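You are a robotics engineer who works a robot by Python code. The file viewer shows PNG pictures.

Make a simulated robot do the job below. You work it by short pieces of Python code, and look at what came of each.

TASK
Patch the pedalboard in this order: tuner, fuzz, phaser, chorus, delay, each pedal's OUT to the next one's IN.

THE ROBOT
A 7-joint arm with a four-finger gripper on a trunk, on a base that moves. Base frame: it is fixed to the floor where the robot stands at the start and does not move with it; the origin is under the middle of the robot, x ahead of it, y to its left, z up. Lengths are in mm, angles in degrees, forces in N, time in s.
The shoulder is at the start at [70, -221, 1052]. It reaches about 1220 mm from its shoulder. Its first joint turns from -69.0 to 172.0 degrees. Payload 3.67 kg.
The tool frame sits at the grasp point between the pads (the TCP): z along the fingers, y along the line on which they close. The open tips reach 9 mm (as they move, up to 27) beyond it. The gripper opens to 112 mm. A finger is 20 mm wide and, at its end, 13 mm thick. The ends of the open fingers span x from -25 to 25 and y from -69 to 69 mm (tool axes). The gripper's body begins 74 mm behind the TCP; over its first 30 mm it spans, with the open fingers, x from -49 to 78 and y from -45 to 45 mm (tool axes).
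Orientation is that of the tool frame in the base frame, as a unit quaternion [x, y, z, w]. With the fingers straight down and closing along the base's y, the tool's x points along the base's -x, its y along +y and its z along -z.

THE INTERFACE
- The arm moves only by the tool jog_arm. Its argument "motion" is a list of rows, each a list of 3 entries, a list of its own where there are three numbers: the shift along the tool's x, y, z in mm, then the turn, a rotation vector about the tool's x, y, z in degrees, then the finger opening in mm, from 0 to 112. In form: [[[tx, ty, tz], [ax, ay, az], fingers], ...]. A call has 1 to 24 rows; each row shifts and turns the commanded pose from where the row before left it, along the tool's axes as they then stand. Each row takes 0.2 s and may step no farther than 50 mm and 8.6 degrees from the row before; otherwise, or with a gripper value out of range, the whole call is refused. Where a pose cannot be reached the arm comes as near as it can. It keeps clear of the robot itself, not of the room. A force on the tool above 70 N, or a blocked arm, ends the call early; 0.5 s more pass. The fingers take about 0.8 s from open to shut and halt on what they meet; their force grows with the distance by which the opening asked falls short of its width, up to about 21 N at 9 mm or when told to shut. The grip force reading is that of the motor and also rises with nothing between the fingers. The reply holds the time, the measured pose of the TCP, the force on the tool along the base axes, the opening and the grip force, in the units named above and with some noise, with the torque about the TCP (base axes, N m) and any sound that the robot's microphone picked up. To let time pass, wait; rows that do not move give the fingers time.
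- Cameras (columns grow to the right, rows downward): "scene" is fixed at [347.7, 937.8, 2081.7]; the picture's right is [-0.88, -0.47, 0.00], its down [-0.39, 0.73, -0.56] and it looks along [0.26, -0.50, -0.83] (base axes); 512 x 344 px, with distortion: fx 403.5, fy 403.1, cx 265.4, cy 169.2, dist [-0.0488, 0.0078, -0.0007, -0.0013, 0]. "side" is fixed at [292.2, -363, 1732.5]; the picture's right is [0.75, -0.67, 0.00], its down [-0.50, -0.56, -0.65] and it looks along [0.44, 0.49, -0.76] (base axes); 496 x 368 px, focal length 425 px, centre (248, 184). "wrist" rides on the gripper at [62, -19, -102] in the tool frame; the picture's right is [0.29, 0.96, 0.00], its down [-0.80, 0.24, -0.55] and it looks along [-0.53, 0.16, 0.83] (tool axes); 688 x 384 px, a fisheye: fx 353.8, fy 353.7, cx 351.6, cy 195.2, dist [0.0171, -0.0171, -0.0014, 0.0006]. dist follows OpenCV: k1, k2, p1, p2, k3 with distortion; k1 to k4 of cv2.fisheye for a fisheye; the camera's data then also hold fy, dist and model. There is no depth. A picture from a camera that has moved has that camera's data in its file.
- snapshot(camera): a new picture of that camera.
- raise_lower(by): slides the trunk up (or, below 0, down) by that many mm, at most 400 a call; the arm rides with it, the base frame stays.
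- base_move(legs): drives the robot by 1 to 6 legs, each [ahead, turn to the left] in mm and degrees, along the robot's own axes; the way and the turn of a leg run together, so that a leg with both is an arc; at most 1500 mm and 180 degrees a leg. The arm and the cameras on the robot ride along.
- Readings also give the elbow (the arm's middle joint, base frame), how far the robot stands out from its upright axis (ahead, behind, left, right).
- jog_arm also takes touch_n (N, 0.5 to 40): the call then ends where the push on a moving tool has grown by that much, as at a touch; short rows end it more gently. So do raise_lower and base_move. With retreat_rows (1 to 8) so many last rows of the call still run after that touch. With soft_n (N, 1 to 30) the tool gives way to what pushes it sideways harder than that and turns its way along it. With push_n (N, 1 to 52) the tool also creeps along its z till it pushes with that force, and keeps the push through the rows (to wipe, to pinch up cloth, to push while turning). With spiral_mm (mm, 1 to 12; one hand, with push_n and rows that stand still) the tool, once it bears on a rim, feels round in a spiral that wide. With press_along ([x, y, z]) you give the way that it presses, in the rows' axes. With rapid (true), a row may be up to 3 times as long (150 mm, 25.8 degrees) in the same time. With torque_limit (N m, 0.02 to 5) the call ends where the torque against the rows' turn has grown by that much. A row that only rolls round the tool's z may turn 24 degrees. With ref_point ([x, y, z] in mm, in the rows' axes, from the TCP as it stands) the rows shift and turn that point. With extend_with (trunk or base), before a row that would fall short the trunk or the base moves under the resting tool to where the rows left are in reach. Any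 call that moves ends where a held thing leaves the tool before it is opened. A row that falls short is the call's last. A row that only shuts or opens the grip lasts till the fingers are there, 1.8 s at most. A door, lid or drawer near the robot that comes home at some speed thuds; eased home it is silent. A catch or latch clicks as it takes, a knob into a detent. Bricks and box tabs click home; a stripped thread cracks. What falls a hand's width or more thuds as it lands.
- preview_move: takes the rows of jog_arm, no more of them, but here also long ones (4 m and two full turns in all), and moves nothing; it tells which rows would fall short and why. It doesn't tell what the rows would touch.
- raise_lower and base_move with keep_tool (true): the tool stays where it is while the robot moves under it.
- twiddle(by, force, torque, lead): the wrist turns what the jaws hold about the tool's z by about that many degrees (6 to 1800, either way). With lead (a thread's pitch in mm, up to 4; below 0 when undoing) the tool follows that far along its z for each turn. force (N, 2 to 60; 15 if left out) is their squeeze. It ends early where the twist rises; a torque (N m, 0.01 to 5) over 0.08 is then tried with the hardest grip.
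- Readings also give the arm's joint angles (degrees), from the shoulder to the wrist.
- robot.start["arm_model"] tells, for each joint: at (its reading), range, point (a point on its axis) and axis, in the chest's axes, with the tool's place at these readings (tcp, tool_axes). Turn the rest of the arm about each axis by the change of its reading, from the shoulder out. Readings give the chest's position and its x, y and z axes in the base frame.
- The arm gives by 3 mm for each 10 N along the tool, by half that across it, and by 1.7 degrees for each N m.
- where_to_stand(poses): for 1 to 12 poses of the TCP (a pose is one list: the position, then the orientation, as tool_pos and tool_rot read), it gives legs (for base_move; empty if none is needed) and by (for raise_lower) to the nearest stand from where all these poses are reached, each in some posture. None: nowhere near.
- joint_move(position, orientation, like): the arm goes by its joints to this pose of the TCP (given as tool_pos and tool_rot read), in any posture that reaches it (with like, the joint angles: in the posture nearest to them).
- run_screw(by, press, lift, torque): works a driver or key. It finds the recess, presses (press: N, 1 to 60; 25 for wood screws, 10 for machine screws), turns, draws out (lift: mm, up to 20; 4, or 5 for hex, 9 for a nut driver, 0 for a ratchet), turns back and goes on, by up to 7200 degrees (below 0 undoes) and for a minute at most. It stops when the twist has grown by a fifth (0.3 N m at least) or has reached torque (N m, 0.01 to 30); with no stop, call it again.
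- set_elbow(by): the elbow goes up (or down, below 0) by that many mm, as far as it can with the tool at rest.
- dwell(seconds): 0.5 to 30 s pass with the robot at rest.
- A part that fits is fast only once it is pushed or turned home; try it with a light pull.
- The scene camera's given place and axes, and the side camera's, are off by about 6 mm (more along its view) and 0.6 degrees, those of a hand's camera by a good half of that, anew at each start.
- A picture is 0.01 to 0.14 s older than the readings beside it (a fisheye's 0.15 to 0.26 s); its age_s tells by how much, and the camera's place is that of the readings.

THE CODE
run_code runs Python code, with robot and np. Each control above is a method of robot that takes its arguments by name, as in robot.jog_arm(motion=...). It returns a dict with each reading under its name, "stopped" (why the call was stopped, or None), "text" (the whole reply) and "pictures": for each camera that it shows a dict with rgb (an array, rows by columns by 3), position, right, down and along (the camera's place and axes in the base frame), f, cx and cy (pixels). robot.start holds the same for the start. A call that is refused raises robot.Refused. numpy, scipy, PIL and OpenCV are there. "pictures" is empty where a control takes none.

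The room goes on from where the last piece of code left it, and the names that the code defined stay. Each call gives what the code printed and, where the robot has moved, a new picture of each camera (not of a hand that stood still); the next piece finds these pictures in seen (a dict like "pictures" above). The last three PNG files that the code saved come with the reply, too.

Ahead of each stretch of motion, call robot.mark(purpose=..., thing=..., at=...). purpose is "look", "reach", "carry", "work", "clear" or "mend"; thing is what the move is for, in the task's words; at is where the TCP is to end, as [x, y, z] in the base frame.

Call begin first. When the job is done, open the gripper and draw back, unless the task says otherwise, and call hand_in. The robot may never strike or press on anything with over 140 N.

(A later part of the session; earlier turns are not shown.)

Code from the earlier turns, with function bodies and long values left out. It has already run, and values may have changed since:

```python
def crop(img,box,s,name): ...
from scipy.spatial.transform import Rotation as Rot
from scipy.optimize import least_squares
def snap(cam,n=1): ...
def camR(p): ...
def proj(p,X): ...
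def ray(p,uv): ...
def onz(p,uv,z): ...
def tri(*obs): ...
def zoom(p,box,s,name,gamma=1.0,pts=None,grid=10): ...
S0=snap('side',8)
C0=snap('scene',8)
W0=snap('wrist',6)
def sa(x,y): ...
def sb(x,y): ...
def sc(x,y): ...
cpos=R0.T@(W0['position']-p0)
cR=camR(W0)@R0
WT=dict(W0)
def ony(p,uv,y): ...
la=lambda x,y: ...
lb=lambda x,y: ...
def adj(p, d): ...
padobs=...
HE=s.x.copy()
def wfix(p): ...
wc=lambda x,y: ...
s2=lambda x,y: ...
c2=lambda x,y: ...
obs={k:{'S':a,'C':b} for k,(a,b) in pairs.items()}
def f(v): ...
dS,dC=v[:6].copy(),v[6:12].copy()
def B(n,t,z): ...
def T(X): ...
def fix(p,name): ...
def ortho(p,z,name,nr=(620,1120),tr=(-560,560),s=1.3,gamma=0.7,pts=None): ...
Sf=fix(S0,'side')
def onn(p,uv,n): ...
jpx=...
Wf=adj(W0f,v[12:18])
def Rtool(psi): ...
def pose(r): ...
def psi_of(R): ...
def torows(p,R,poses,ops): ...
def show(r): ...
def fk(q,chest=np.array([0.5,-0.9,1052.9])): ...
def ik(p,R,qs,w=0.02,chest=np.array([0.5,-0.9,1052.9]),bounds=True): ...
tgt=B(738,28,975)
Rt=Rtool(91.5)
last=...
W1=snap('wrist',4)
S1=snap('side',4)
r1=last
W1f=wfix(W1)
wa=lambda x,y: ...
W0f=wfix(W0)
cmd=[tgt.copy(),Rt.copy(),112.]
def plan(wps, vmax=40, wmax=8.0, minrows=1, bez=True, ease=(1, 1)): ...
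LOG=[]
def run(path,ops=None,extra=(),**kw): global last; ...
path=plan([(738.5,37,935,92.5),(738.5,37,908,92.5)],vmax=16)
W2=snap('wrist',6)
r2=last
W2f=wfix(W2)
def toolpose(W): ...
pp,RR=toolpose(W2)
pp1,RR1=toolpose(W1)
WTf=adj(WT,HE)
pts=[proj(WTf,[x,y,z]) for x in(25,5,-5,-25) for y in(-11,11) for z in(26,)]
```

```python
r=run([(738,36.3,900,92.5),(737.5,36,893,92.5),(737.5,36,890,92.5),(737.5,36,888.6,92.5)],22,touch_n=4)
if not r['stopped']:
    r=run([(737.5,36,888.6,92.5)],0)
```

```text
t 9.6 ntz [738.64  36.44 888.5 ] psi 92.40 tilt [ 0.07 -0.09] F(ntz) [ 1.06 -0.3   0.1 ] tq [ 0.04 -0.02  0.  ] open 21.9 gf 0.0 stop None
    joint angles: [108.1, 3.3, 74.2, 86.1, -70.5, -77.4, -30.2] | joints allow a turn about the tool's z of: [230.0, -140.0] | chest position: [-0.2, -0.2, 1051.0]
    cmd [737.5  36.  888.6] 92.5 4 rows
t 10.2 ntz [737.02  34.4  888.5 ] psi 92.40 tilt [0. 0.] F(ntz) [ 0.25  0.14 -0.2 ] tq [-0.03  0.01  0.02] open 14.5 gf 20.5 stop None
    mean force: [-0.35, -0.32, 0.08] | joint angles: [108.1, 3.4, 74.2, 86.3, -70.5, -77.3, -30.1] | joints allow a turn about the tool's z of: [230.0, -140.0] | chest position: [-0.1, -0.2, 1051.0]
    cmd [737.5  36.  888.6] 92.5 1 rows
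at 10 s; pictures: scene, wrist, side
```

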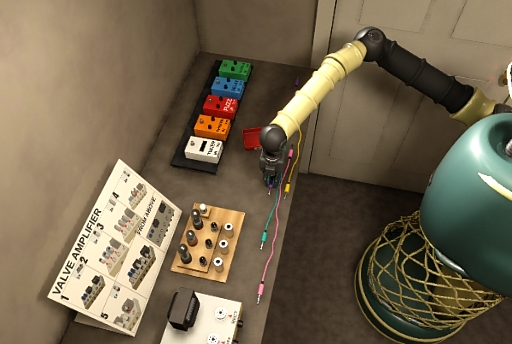

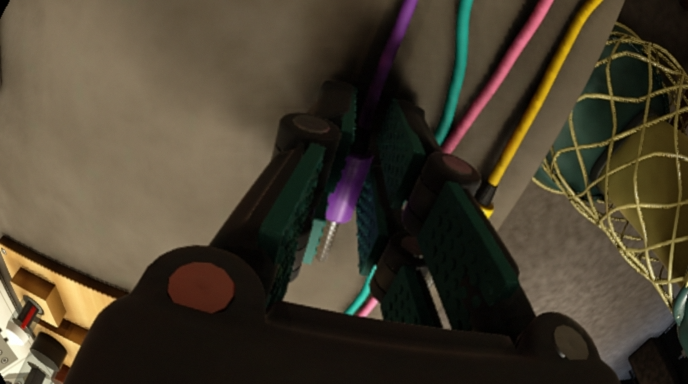

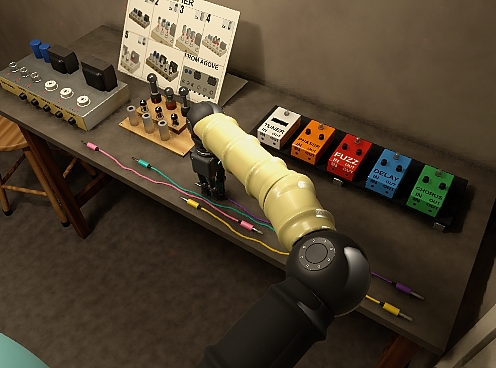

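```python
W3=snap('wrist',8); W3f=wfix(W3); pp,RR=toolpose(W3); print(T(pp),psi_of(RR))
pts=[proj(WTf,[x,y,21]) for x in(4,-29) for y in(-7,0,7)]+[proj(WTf,[-58,y,21]) for y in(-3,0,3)]
zoom(W3,(290,130,410,310),7,'a.png',0.5,pts=pts)
for x in (-58,-70,-80,-90,-100,-120): print(x,proj(WTf,[x,0,21]),proj(WTf,[x,0,41]),proj(WTf,[x,38,21]),proj(WTf,[x,-38,21]))
```

```text
[738.09  35.58 888.47] 92.2764628825856
-58 [320.05 258.4 ] [322.76 232.18] [393.37 273.95] [243.48 240.01]
-70 [314.55 274.58] [317.51 248.21] [385.1  288.96] [241.25 257.19]
-80 [310.35 286.94] [313.47 260.62] [378.68 300.47] [239.65 270.33]
-90 [306.48 298.37] [309.71 272.21] [372.65 311.14] [238.25 282.48]
-100 [302.91 308.95] [306.21 283.04] [366.99 321.05] [237.02 293.73]
-120 [296.54 327.83] [299.9  302.63] [356.71 338.79] [235.   313.82]
at 10 s; pictures: a.png
```

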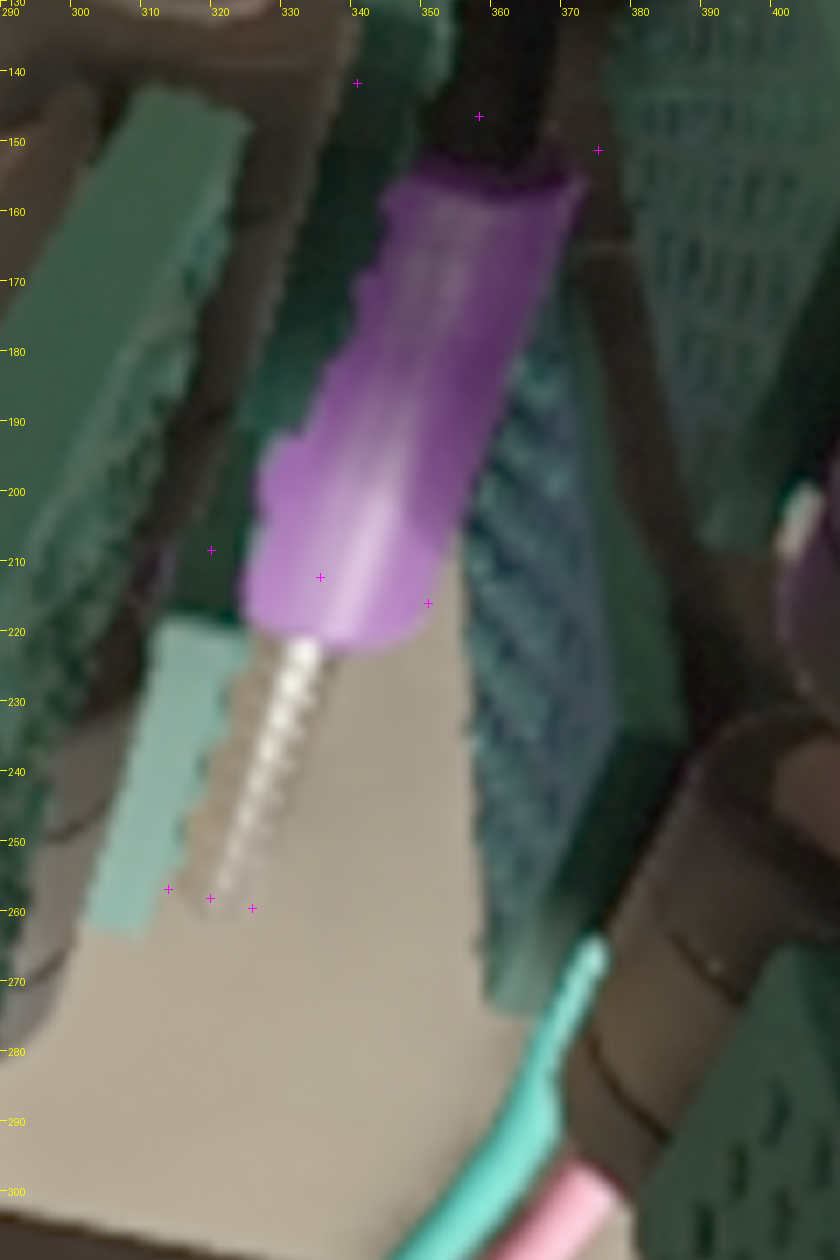

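```python
X,e=tri((W1f,(40.9,11.1)),(Sf,sa(*jpx['tunIN']))); print(T(X),e,T(onn(W1f,(40.9,11.1),938)))
path=plan([(738,35,960,92.5),(745,15,1065,70),(835,-30,1075,10),(852,-35,1010,0),(858,-35,950,0)],vmax=32,wmax=7.5)
print(path.round(0))
robot.mark(purpose='carry',thing="purple lead's plug to the tuner's OUT",at=[float(a) for a in B(909,-35,937).round()])
run(path,0)
```

```text
[956.31  12.16 894.7 ] [0.6, 0.6] [938.     7.94 910.95]
[[ 738.   36.  900.   92.]
 [ 738.   35.  923.   92.]
 [ 739.   32.  953.   89.]
 [ 742.   28.  983.   84.]
 [ 747.   22. 1011.   78.]
 [ 753.   17. 1030.   71.]
 [ 761.   11. 1044.   64.]
 [ 769.    5. 1054.   56.]
 [ 778.   -0. 1060.   49.]
 [ 788.   -6. 1064.   42.]
 [ 798.  -11. 1066.   35.]
 [ 808.  -16. 1065.   28.]
 [ 819.  -21. 1061.   21.]
 [ 830.  -26. 1052.   14.]
 [ 841.  -31. 1035.    7.]
 [ 850.  -34. 1006.    2.]
 [ 855.  -35.  978.    0.]
 [ 857.  -35.  959.    0.]
 [ 858.  -35.  950.    0.]]
t 14.5 ntz [857.58 -35.5  949.9 ] psi 0.20 tilt [0.02 0.11] F(ntz) [1.29 0.15 0.4 ] tq [-0.01 -0.02  0.  ] open 14.5 gf 21.1 stop None
    joint angles: [114.0, -0.9, 63.9, 65.2, -56.6, -78.5, 41.1] | joints allow a turn about the tool's z of: [150.0, -220.0] | chest position: [-0.3, -0.4, 1051.5]
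    cmd [858. -35. 950.] 0.0 19 rows
at 14 s; pictures: scene, wrist, side
```

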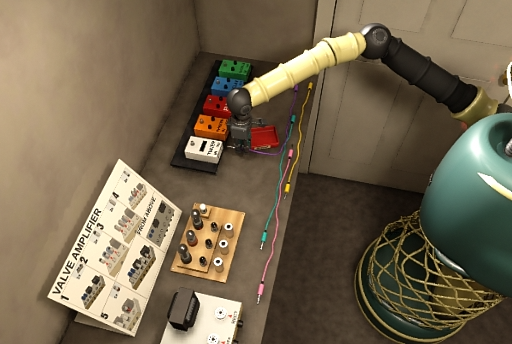

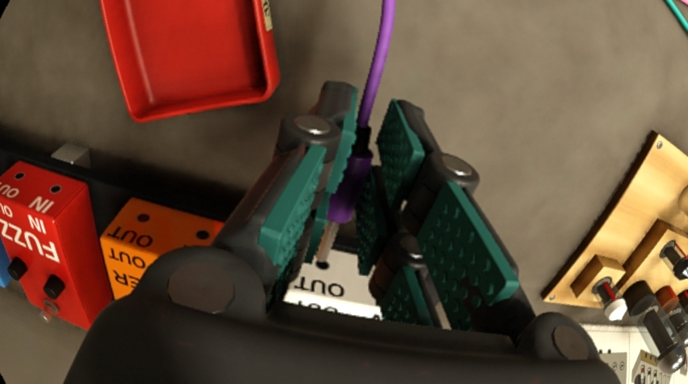

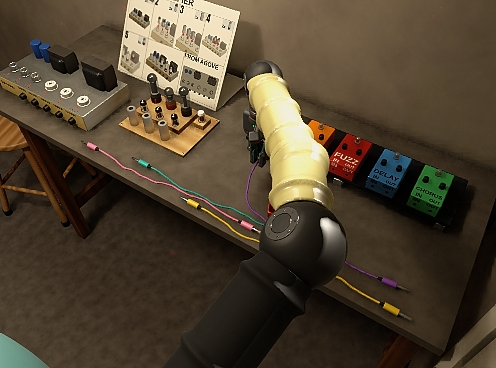

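```python
W4=snap('wrist',8); W4f=wfix(W4); pp,RR=toolpose(W4); print(T(pp),psi_of(RR))
C4=snap('scene',4)
pts=[proj(WTf,[x,y,21]) for x in(4,-29) for y in(-7,0,7)]+[proj(WTf,[-58,y,21]) for y in(-3,0,3)]
zoom(W4,(275,140,395,325),7,'a.png',0.6,pts=pts)
zoom(W4,(0,135,240,335),5.5,'b.png',0.7)
ortho(fix(C4,'scene'),866,'c.png')
```

```text
[858.34 -37.17 948.69] -0.0891251573508487
at 14 s; pictures: a.png, b.png, c.png
```

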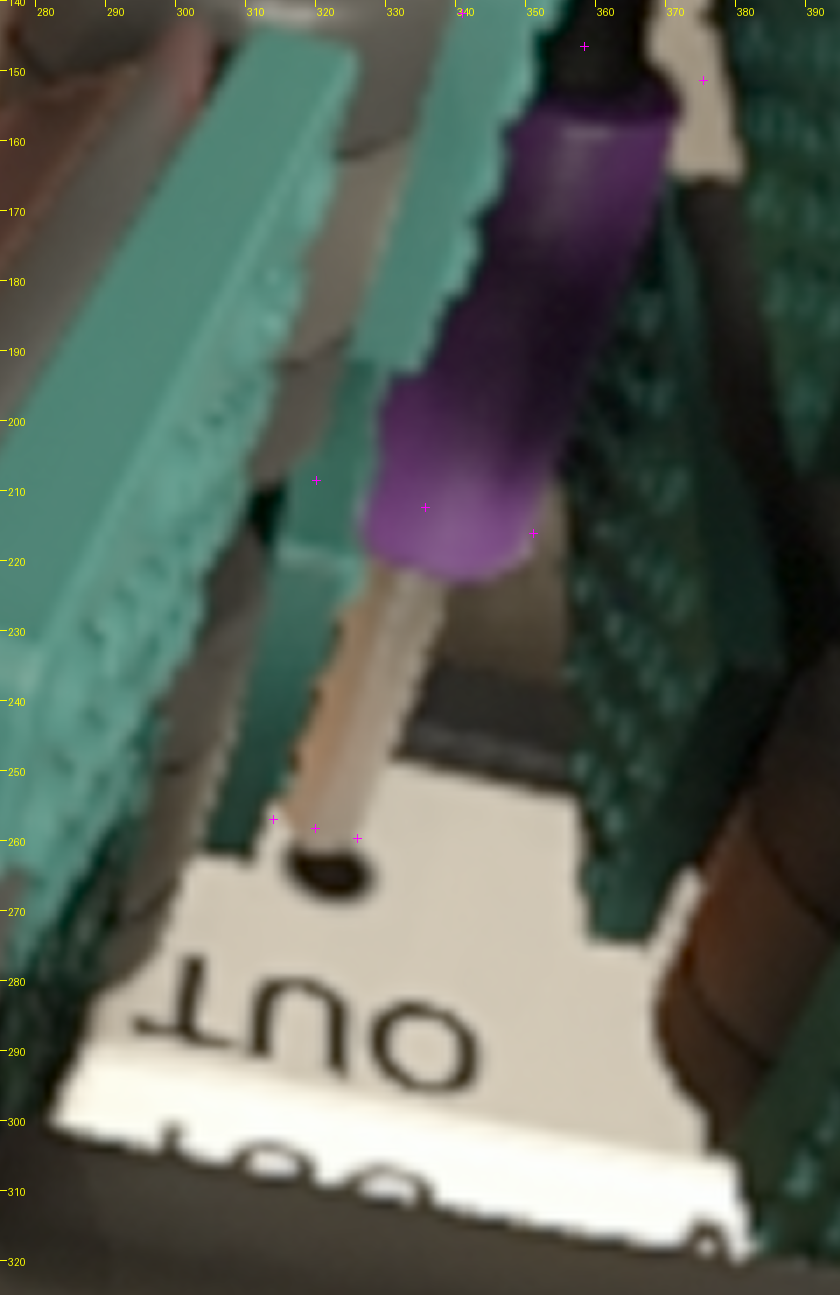

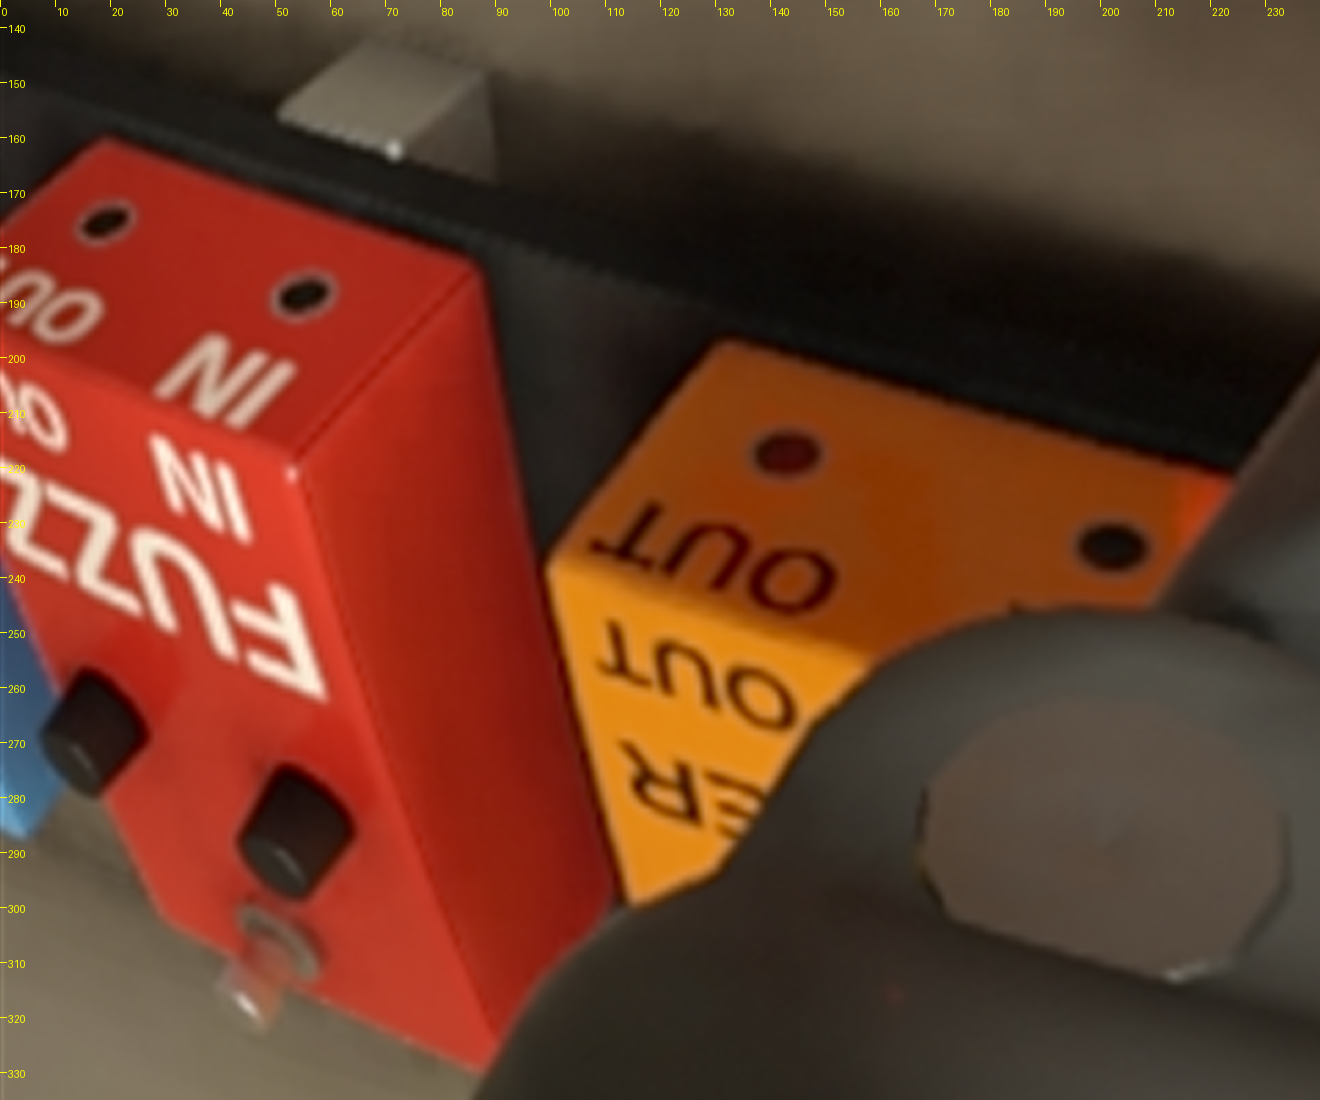

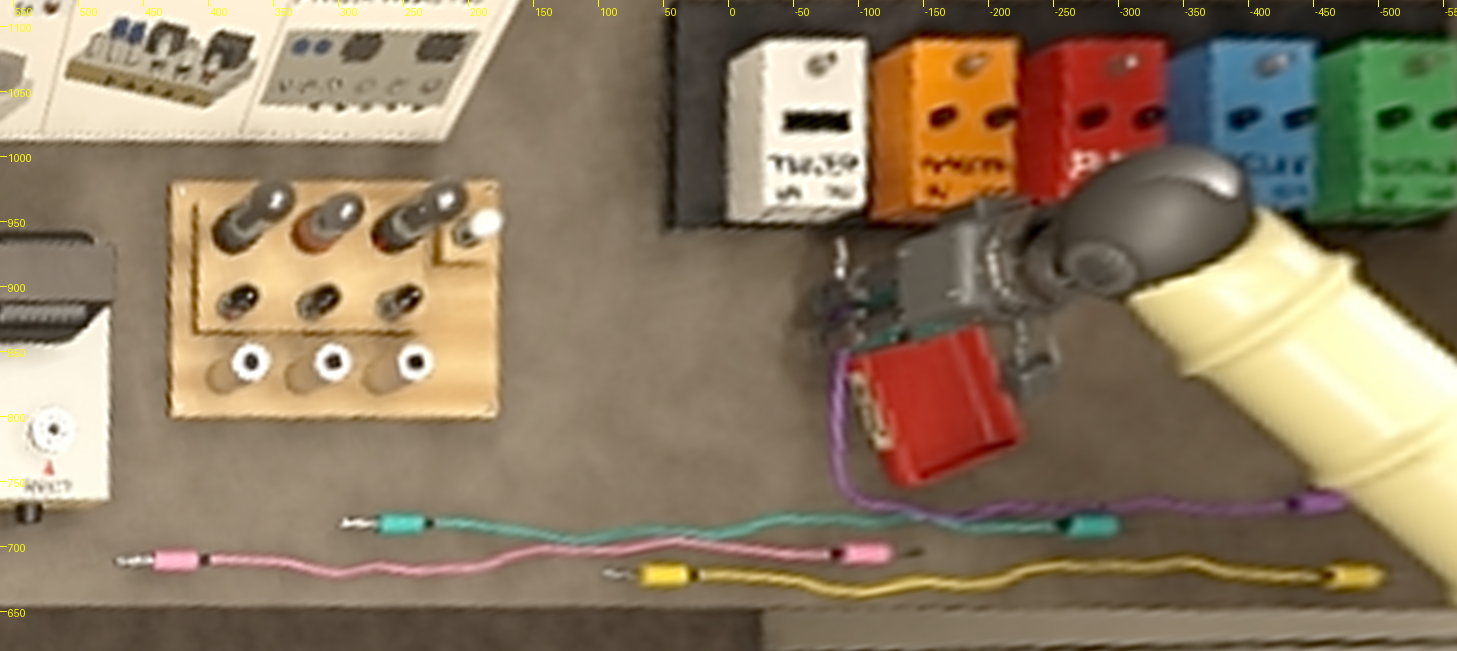

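```python
cmds=[(738,28,975,91.5),(738.5,37,908,92.5),(737.5,36,888.6,92.5),(858,-35,950,0)]
for W,r,c in zip((W1,W2,W3,W4),(r1,r2,LOG[2],LOG[3]),cmds):
    p,R=pose(r); Rc=Rtool(c[3]); pc=B(*c[:3])
    a,A,_=fk(np.array(r['joint angles']),np.array(r['chest position']))
    print('cam in read',R.T@(W['position']-p),'in cmd',Rc.T@(W['position']-pc),'rot in cmd',np.degrees(Rot.from_matrix((camR(W)@Rc).T@cR).as_rotvec()),'fk-cmd',T(a-pc), r['pictures']['wrist']['position']-W['position'] if r['pictures'] else None)
print(last['text'])
```

```text
cam in read [  62.36  -18.34 -103.32] in cmd [  61.41  -18.7  -102.5 ] rot in cmd [ 0.02 -0.06 -0.04] fk-cmd [-0.19  0.22  0.51] None
cam in read [  62.41  -18.65 -103.4 ] in cmd [  61.84  -17.67 -102.6 ] rot in cmd [-0.03 -0.07  0.16] fk-cmd [-1.09 -0.49  0.52] None
cam in read [  60.07  -18.89 -103.6 ] in cmd [  61.68  -18.24 -103.5 ] rot in cmd [-0.11  0.11  0.22] fk-cmd [-1.35  0.   -0.48] None
cam in read [  60.68  -19.02 -102.35] in cmd [  61.06  -19.93 -102.2 ] rot in cmd [-0.08 -0.01  0.09] fk-cmd [-0.42 -1.12  0.75] None
t: 14.5
tool_pos: [834.5, 200.8, 949.9]
tool_rot: [-0.14, 0.99, 0.001, 0.0]
contact_force: [1.2, 0.5, 0.4]
ft_torque: [0.0, -0.02, 0.0]
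opening: 14.5
gripper_force: 21.1
joint angles: [114.0, -0.9, 63.9, 65.2, -56.6, -78.5, 41.1]
elbow: [548.9, -181.6, 1249.6]
joints allow a turn about the tool's z of: [150.0, -220.0]
trunk travel left (down, up): [-500.0, 340.0]
robot x, y, heading: [-0.4, 0.2, 0.0]
stands out: [895.0, 280.0, 300.0, 300.0]
chest position: [-0.3, -0.4, 1051.5]
chest axes: [[1.0, 0.0, -0.0001], [0.0, 1.0, 0.0003], [0.0001, -0.0003, 1.0]]
at 14 s; pictures: none, as the robot has not moved
```

```python
JN=['tunIN','tunOUT','phaIN','phaOUT','fuzIN','fuzOUT','delIN','delOUT','choIN','choOUT']
def darkc(p,uv,r=7):
    a=p['raw'].mean(2) ; a=p['raw'].max(2); u,v=uv
    for it in range(3):
        y,x=np.mgrid[int(v)-r:int(v)+r+2,int(u)-r:int(u)+r+2]; ok=(y>=0)&(x>=0)&(y<a.shape[0])&(x<a.shape[1]); y,x=y[ok],x[ok]
        g=a[y,x]; d=np.hypot(x-u,y-v); bg=np.median(g[(d>r-1.5)&(d<r+.5)]); lo=g[d<r-1].min()
        w=np.clip((bg-g)/(bg-lo)-0.3,0,0.5)*(d<r); u,v=(w*x).sum()/w.sum(),(w*y).sum()/w.sum()
    return (u,v)
WV={'W0':W0,'W1':W1,'W2':W2,'W4':W4}
JO=[('W1','tunIN',darkc(W1,(40.9,11.1),9),1.0),('W4','tunOUT',(322.1,264.6),0.5)]
for k,u in [('phaIN',(202.2,234.5)),('phaOUT',(143.1,217.4)),('fuzIN',(55.3,188.8)),('fuzOUT',(19.1,175.4))]: JO.append(('W4',k,darkc(W4,u,8),0.4))
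for k,u in jpx.items(): JO.append(('S',k,darkc(S0,sa(*u),3),0.25))
print([(a,b,np.round(c,1)) for a,b,c,d in JO])
PO=[]  # free points
for k in obs:
    for c,uv in obs[k].items(): PO.append(({'W':'W0'}.get(c,c),k,uv,0.7))
w2=lambda x,y:(280+x/5.5,60+y/5.5)
PO+=[('W1','purL',wa(326,440),0.8),('W1','yelL',wa(900,675),0.8),('W0','pc',wc(255,290),.5),('W1','pc',wa(401,172),.6),('W2','pc',w2(478,258),.8),('W0','pt',wc(489,286),.6),('W1','pt',wa(207,846),.8),
 ('W0','yc',wc(241,112),.5),('W1','yc',wa(1010,436),.6),('W0','yt',wc(490,114),.6),('W1','yt',wa(722,1030),.8),
 ('W4','knobL',(296/5.5,135+852/5.5),1.5),('S','knobL',sa(627,303),0.6),('C','knobL',sb(403,421),0.6)]
def jack(m,k):
    i=JN.index(k); t=m[0]-m[1]*(i//2)-m[2]*(i%2); return B(m[3]+m[4]*(t+200)/1000,t,m[5])
def BA(m0=None):
    global HE,dS,dC,JM
    pn=sorted({o[1] for o in PO}); vn=list(WV)
    def cam0(c): return fix(S0,'side') if c=='S' else fix(C0,'scene') if c=='C' else wfix(WV[c])
    X0=[tri(*[(cam0(o[0]),o[2]) for o in PO if o[1]==k])[0] for k in pn]
    def cams(v):
        cs={'S':adj(S0,v[:6]),'C':adj(C0,v[6:12])}
        for i,k in enumerate(vn):
            Rt=camR(WV[k]).T@cR; cs[k]=adj(WV[k],np.r_[Rt@v[12:15],Rt@v[15:18]]+v[26+6*i:32+6*i])
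        return cs
    nv=26+6*len(vn)
    def f(v):
        cs=cams(v); X=dict(zip(pn,v[nv:].reshape(-1,3))); r=[]
        for c,k,uv,s in JO: r+=list((proj(cs[c],jack(v[18:24],k))-uv)/s)
        for c,k,uv,s in PO: r+=list((proj(cs[c],X[k])-uv)/s)
        for k in pn:
            if k[:3] in('yel','pur','tea') or k in('pc','pt','yc','yt'): r.append((X[k][2]-v[24])/0.6)
            elif k[3]==' ' and k[-1]!='b': r.append((X[k][2]-v[25])/1.0)
        q=adj(WT,v[12:18])
        for uv,(x,y) in padobs: r+=list((proj(q,[x,y,9])-uv)/1.0)
        for k,X_,s in KNOWN: r+=list((jack(v[18:24],k)-X_)/s)
        return np.r_[r,v[:3]/4,v[3:6]/.4,v[6:9]/4,v[9:12]/.4,v[12:15]/3,v[15:18]/.25,(v[26:nv].reshape(-1,6)/[.5,.5,.5,.08,.08,.08]).ravel(),v[22]/10]
    s=least_squares(f,np.r_[dS,dC,HE,JM,867.5,940,np.zeros(6*len(vn)),np.ravel(X0)],loss='soft_l1',f_scale=2,x_scale='jac'); v=s.x
    cov=np.linalg.inv(s.jac.T@s.jac); sd=np.sqrt(np.diag(cov))
    dS,dC,HE,JM=v[:6].copy(),v[6:12].copy(),v[12:18].copy(),v[18:24].copy()
    print('dS',dS,'dC',dC,'HE',HE); print('JM',JM,sd[18:24],'z',v[24:26],sd[24:26],'rms',np.std(s.fun))
    print('jack res',s.fun[:2*len(JO)].reshape(-1,2).round(1).tolist()); print(dict(zip(vn,v[26:nv].reshape(-1,6).round(2).tolist())))
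    for k in JN: print(k,T(jack(JM,k)),end='; ')
    print(); return cams(v)
KNOWN=[]; JM=np.array([3,108,38,938,0,916.])
cs=BA()
```

```text
[('W1', 'tunIN', array([40.8, 11.2])), ('W4', 'tunOUT', array([322.1, 264.6])), ('W4', 'phaIN', array([202.2, 234.4])), ('W4', 'phaOUT', array([142.9, 217.4])), ('W4', 'fuzIN', array([ 55.1, 188.7])), ('W4', 'fuzOUT', array([ 19.1, 175.4])), ('S', 'tunIN', array([262.1, 138.4])), ('S', 'tunOUT', array([273.8, 143.4])), ('S', 'phaIN', array([296.3, 152.8])), ('S', 'phaOUT', array([308.7, 158.4])), ('S', 'fuzIN', array([332.7, 168.5])), ('S', 'fuzOUT', array([346.3, 174.5])), ('S', 'delIN', array([371.9, 185.5])), ('S', 'delOUT', array([386.3, 191.7])), ('S', 'choIN', array([413.8, 203.6])), ('S', 'choOUT', array([429.7, 210.5]))]
dS [ 1.25 -0.28 -7.32  0.04  0.12  0.12] dC [-1.05  1.59 -0.96 -0.25 -0.02  0.19] HE [-0.94 -1.6   0.46  0.11  0.14  0.09]
JM [  6.47 108.22  38.16 938.6    1.91 909.09] [0.63 0.37 0.26 0.91 2.84 0.99] z [865.51 936.02] [1.27 1.73] rms 0.45993442389249545
jack res [[0.6, -1.1], [-0.1, -0.8], [0.5, 0.4], [0.4, 0.4], [-0.3, 0.2], [-0.7, 0.1], [-0.4, -0.9], [0.2, -0.3], [-0.3, 0.7], [0.3, -0.0], [0.2, 0.9], [-0.1, -0.1], [-0.1, 0.1], [0.4, 0.4], [0.2, 0.4], [-0.7, -0.5]]
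{'W0': [-0.1, 0.26, -0.04, 0.05, 0.03, -0.01], 'W1': [-0.14, -0.74, -0.22, -0.06, 0.03, -0.02], 'W2': [0.06, -0.07, -0.03, -0.0, -0.0, -0.0], 'W4': [0.18, 0.43, 0.42, -0.03, -0.05, 0.05]}
tunIN [939.     6.47 909.09]; tunOUT [938.92 -31.69 909.09]; phaIN [ 938.79 -101.74  909.09]; phaOUT [ 938.72 -139.91  909.09]; fuzIN [ 938.58 -209.96  909.09]; fuzOUT [ 938.51 -248.12  909.09]; delIN [ 938.37 -318.18  909.09]; delOUT [ 938.3  -356.34  909.09]; choIN [ 938.17 -426.39  909.09]; choOUT [ 938.09 -464.56  909.09];
at 14 s; pictures: none, as the robot has not moved
```

```python
WTf=adj(WT,HE)
def onaxis(uv,z):
    return onz(WTf,uv,z)
for z in (20,21,22,23): print(z,onaxis((320.3,261.0),z),onaxis((332.8,223),z),onaxis((337,222),z-7.3))
path=plan([(862,-31.5,933,0),(875.5,-31.2,931.5,0)],vmax=9)
run(path,0)
```

```text
20 [-58.57   0.38  20.  ] [-34.16   0.17  20.  ] [-27.53   0.54  12.7 ]
21 [-59.54   0.54  21.  ] [-34.93   0.33  21.  ] [-28.29   0.71  13.7 ]
22 [-60.51   0.7   22.  ] [-35.7    0.48  22.  ] [-29.05   0.89  14.7 ]
23 [-61.47   0.86  23.  ] [-36.47   0.64  23.  ] [-29.81   1.06  15.7 ]
t 15.9 ntz [875.66 -30.46 931.  ] psi 0.20 tilt [0. 0.] F(ntz) [-0.06  0.54 -0.4 ] tq [-0.01 -0.02  0.  ] open 14.5 gf 21.2 stop None
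    joint angles: [111.7, -2.8, 63.8, 61.3, -57.4, -78.7, 39.7] | joints allow a turn about the tool's z of: [150.0, -210.0] | chest position: [1.1, -1.4, 1051.4]
    cmd [875.5 -31.2 931.5] 0.0 6 rows
at 16 s; pictures: scene, wrist, side
```

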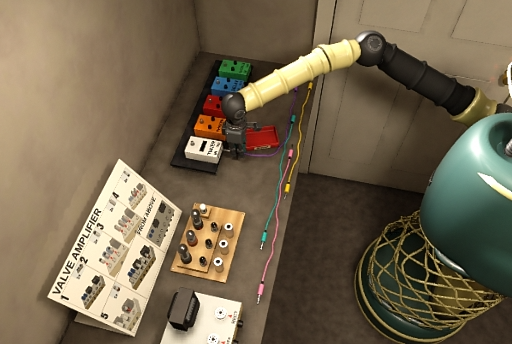

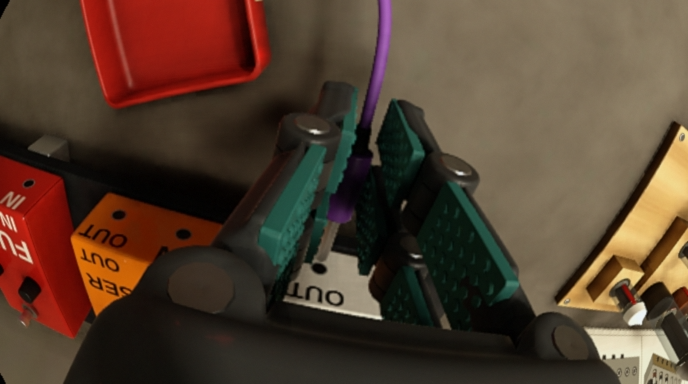

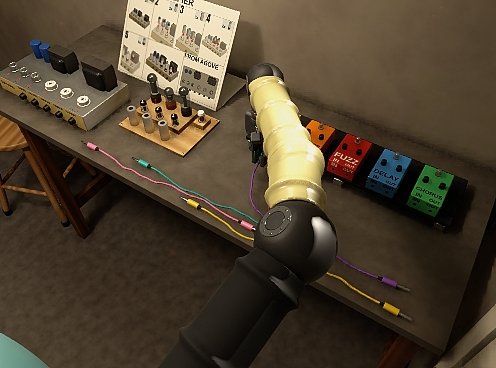

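```python
W5=snap('wrist',8); WV['W5']=W5
for k,r_ in [('tunOUT',10),('phaIN',10),('phaOUT',9),('fuzIN',8)]:
    u=proj(wfix(W5),jack(JM,k)); c=darkc(W5,u,r_); print(k,u,np.round(c,1)); JO.append(('W5',k,c,0.4))
cs=BA()
WTf=adj(WT,HE)
pp,RR=toolpose(W5); print(T(pp))
Rt=camR(cs['W5']).T@camR(WTf); pt=cs['W5']['position']-Rt@WTf['position']; print('tool',T(pt),'jack in tool',Rt.T@(jack(JM,'tunOUT')-pt))
ang=np.linspace(0,2*np.pi,13)
pts=[proj(WTf,[-58.5,0.5+3.17*np.cos(a),22+3.17*np.sin(a)]) for a in ang]
zoom(W5,(295,200,365,290),12,'a.png',0.8,pts=pts)
zoom(W5,(295,200,365,290),12,'b.png',0.8)
```

```text
tunOUT [314.95 266.5 ] [317.8 267.4]
phaIN [179.8  232.31] [183.  233.8]
phaOUT [115.67 212.99] [118.5 214.5]
fuzIN [ 26.32 181.84] [ 28.2 183.1]
dS [ 1.31  0.   -7.84  0.05  0.1   0.15] dC [-1.06  1.59 -0.96 -0.24  0.    0.23] HE [-0.99 -1.78  0.51  0.06  0.14  0.05]
JM [  7.32 108.24  38.18 939.1    1.46 908.73] [0.57 0.37 0.22 0.77 2.57 0.81] z [865.5  936.04] [1.25 1.69] rms 0.47255698139696484
jack res [[0.5, -0.5], [-0.1, -0.9], [0.7, 0.5], [0.6, 0.5], [-0.2, 0.3], [-0.7, 0.1], [-0.4, -0.9], [0.2, -0.3], [-0.3, 0.7], [0.3, -0.0], [0.2, 0.9], [-0.1, -0.1], [-0.2, 0.1], [0.4, 0.4], [0.3, 0.4], [-0.7, -0.5], [-0.0, 0.4], [-0.4, -0.4], [-0.1, -0.4], [0.2, 0.2]]
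{'W0': [-0.13, 0.23, -0.04, 0.04, 0.03, -0.01], 'W1': [-0.13, -0.53, -0.18, -0.05, 0.02, -0.01], 'W2': [0.05, 0.04, -0.0, 0.0, -0.0, -0.0], 'W4': [0.19, 1.1, 0.33, -0.01, -0.05, 0.08], 'W5': [0.01, -0.67, 0.01, -0.02, 0.0, -0.04]}
tunIN [939.41   7.32 908.73]; tunOUT [939.35 -30.86 908.73]; phaIN [ 939.25 -100.93  908.73]; phaOUT [ 939.19 -139.1   908.73]; fuzIN [ 939.09 -209.17  908.73]; fuzOUT [ 939.03 -247.35  908.73]; delIN [ 938.93 -317.41  908.73]; delOUT [ 938.88 -355.59  908.73]; choIN [ 938.77 -425.66  908.73]; choOUT [ 938.72 -463.83  908.73]; 
[874.65 -30.56 930.38]
tool [874.48 -31.27 930.38] jack in tool [-64.9    0.52  21.57]
at 16 s; pictures: a.png, b.png
```

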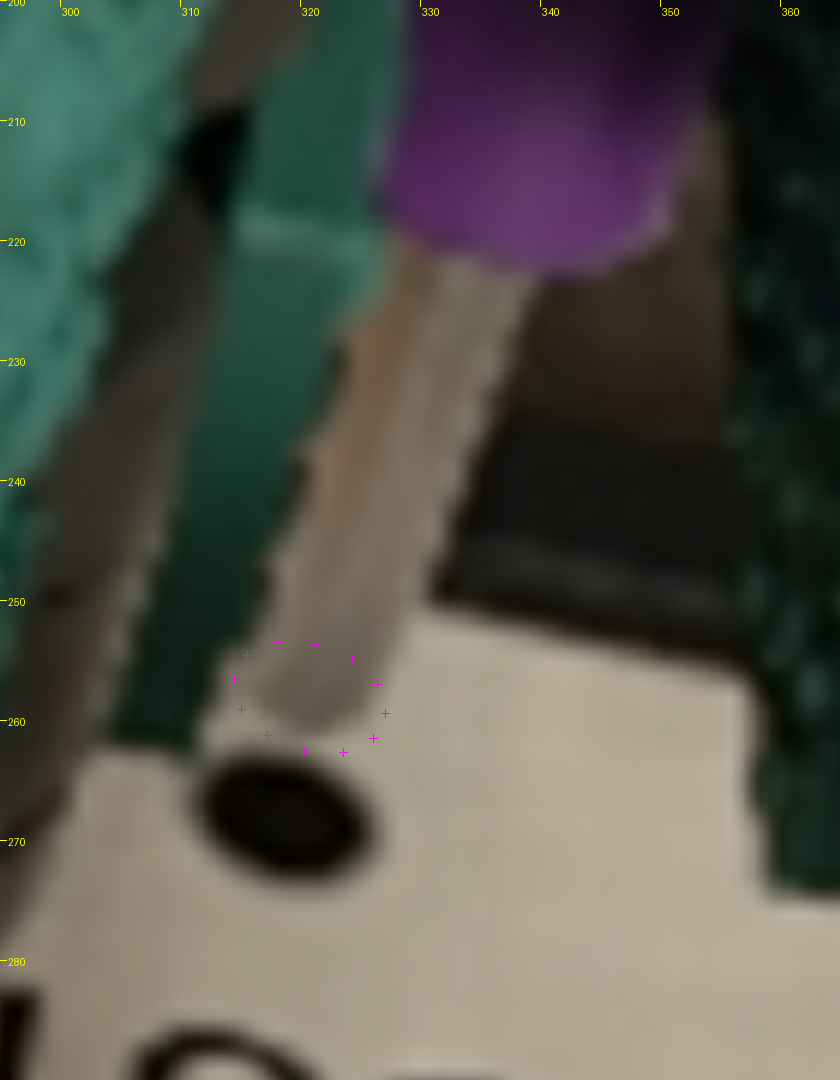

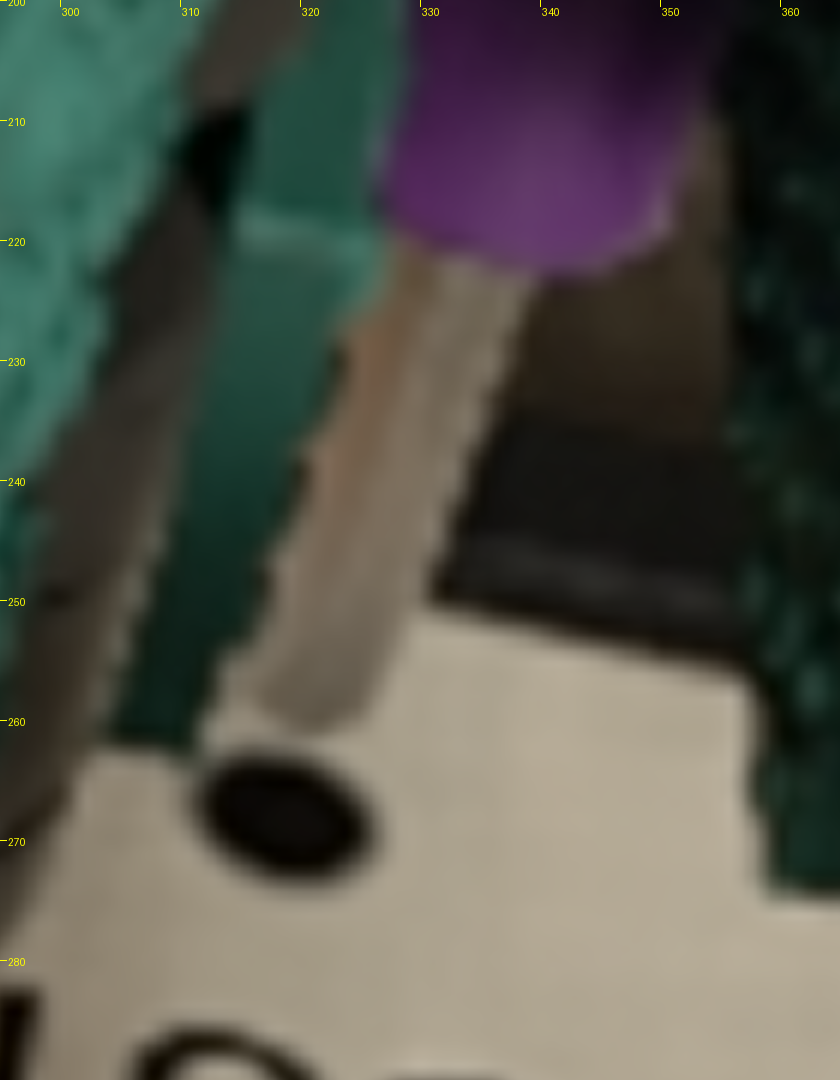

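```python
robot.mark(purpose='work',thing="purple plug into the tuner's OUT",at=[float(a) for a in B(911,-31.2,931.5).round()])
ns=875.5+np.cumsum([3,2.5,2,2,2.5,4,5,5,4,3,2.5,2])
r=run([(n,-31.2,931.5,0) for n in ns],0,touch_n=7)
```

```text
t 18.2 ntz [898.28 -30.25 932.2 ] psi 0.20 tilt [ 0.23 -0.03] F(ntz) [4.26 1.8  2.1 ] tq [ 0.02 -0.19  0.04] open 14.5 gf 20.9 stop stopped in row 9: the force on the tool changed by as much as was asked; the commanded pose now lies on the row's line, as far along as the tool got
    joint angles: [110.6, -4.9, 63.2, 55.8, -56.7, -79.7, 36.8] | joints allow a turn about the tool's z of: [150.0, -210.0] | chest position: [1.2, -1.2, 1051.4] | stopped in row 9: the force on the tool changed by as much as was asked; the commanded pose now lies on the row's line, as far along as the tool got
    cmd [898.28 -30.25 932.2 ] 0.0 12 rows
at 18 s; pictures: scene, wrist, side
```

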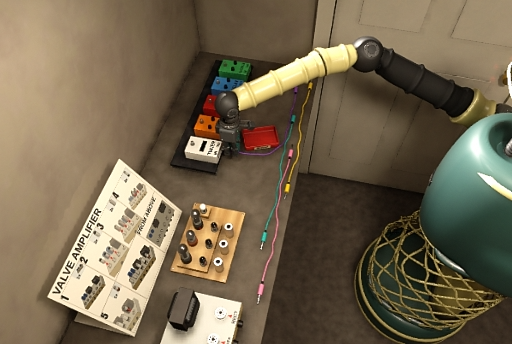

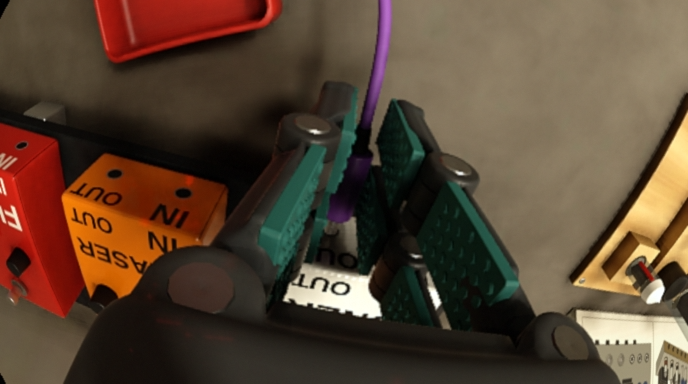

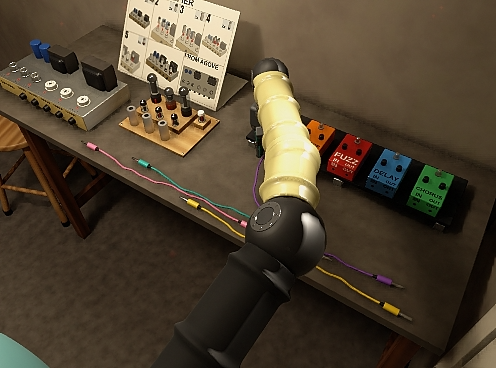

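```python
W6=snap('wrist',4); zoom(W6,(295,190,375,290),10,'a.png',0.6)
def run(path,ops=None,**kw):
    global last
    poses=[(B(*w[:3]),Rtool(w[3])) for w in path]
    if ops is None: ops=cmd[2]
    ops=list(ops) if np.ndim(ops) else [ops]*len(poses)
    rows=torows(cmd[0],cmd[1],poses,ops)
    assert len(rows)<=24,len(rows)
    last=robot.jog_arm(motion=rows,**kw)
    m=np.array(last['tool_pos'],float)
    if kw.get('push_n') or kw.get('soft_n') or (last['stopped'] and 'row\'s line' not in last['stopped']):
        cmd[0]=m; cmd[1]=poses[-1][1]
    elif last['stopped']:
        Pp=[cmd[0]]+[q for q,_ in poses]; best=None
        for a,b,(_,Q) in zip(Pp[:-1],Pp[1:],poses):
            u=np.clip((m-a)@(b-a)/max((b-a)@(b-a),1e-9),0,1); x=a+u*(b-a)
            if best is None or np.linalg.norm(x-m)<best[0]: best=(np.linalg.norm(x-m),x,Q)
        cmd[0],cmd[1]=best[1],best[2]
    else: cmd[0],cmd[1]=poses[-1]
    cmd[2]=ops[-1]; LOG.append(last); show(last); print('    cmd',T(cmd[0]),round(psi_of(cmd[1]),2),len(rows),'rows')
    return last
cmd[0]=B(898,-31.2,931.5)
ns=898+np.cumsum([2.5,3,3,2.5,2,1.5,1.5,1])
r=run([(n,-30.7,932,0) for n in ns],0,touch_n=28)
W7=snap('wrist',4); zoom(W7,(295,140,385,290),7,'b.png',0.5)
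```

```text
t 20.0 ntz [909.3  -29.54 933.2 ] psi 0.08 tilt [-0.49 -0.16] F(ntz) [-14.96  -0.31   2.3 ] tq [-0.01  0.15 -0.05] open 14.5 gf 20.7 stop None
    joint angles: [109.6, -6.8, 62.9, 51.3, -56.0, -81.6, 34.6] | joints allow a turn about the tool's z of: [150.0, -210.0] | chest position: [-0.6, -1.2, 1050.8] | heard: snap
    cmd [915.  -30.7 932. ] 0.0 8 rows
at 20 s; pictures: scene, wrist, side, a.png, b.png
```

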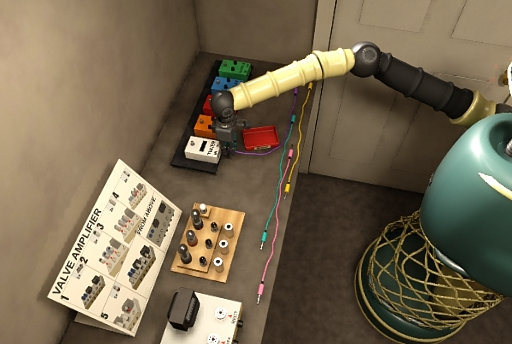

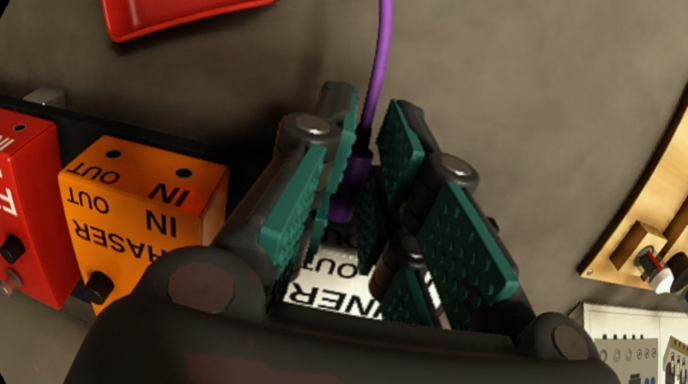

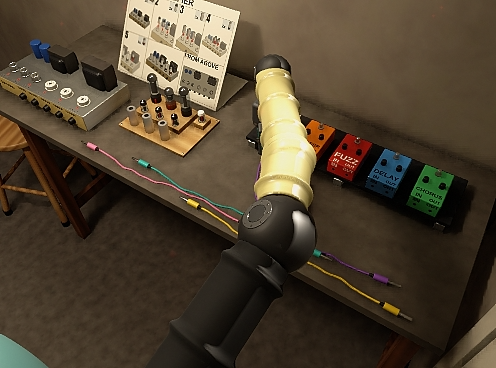

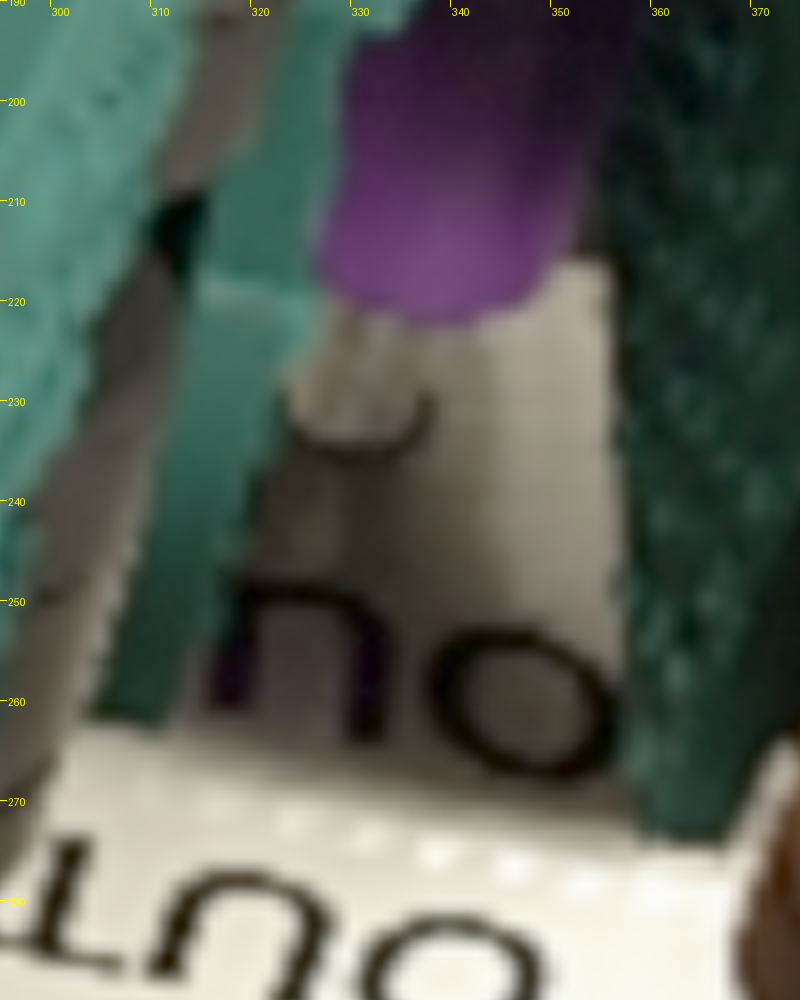

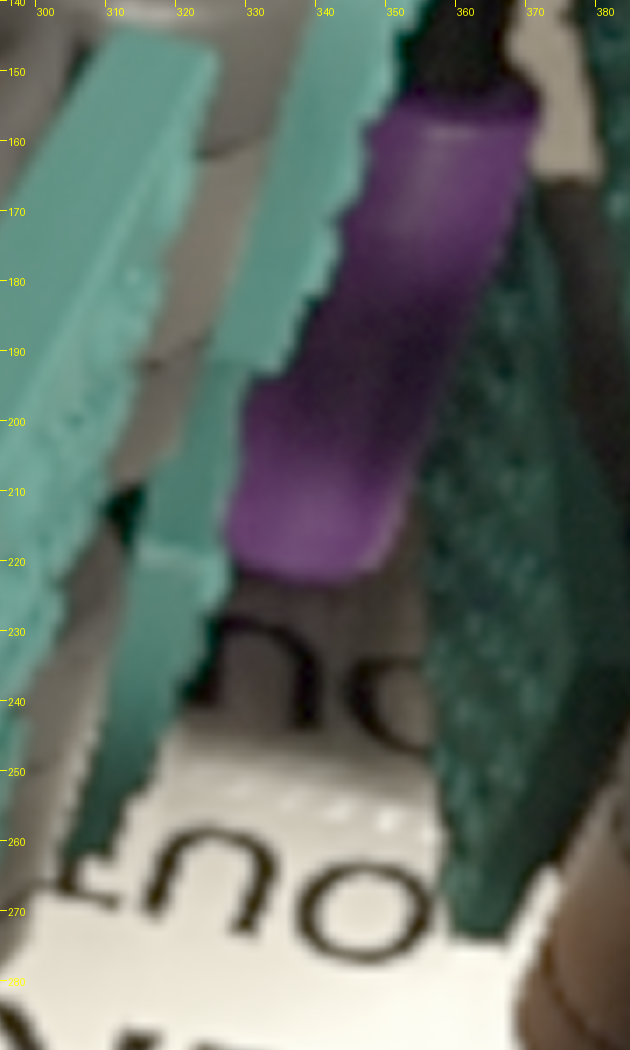

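```python
r=run([(911,-30.3,932.3,0),(908,-30.3,932.3,0),(907.5,-30.3,932.3,0),(907.5,-30.3,932.3,0),(907.5,-30.3,932.3,0)],0)
W8=snap('wrist',4); zoom(W8,(295,140,385,290),7,'b.png',0.5)
C8=snap('scene',4); S8=snap('side',4); ortho(fix(C8,'scene'),866,'a.png'); ortho(fix(S8,'side'),866,'c.png',nr=(640,840),tr=(-540,-240),s=4)
```

```text
t 21.1 ntz [909.14 -29.71 933.5 ] psi -0.03 tilt [ 0.23 -0.03] F(ntz) [ 5.52 -1.05  0.2 ] tq [ 0.01 -0.11  0.02] open 14.5 gf 20.3 stop None
    mean force: [5.04, 1.4, 0.2] | joint angles: [110.1, -6.2, 62.7, 52.7, -56.2, -80.4, 35.2] | joints allow a turn about the tool's z of: [150.0, -210.0] | chest position: [0.3, -0.2, 1051.6]
    cmd [907.5 -30.3 932.3] 0.0 5 rows
at 21 s; pictures: scene, wrist, side, b.png, a.png, c.png
```

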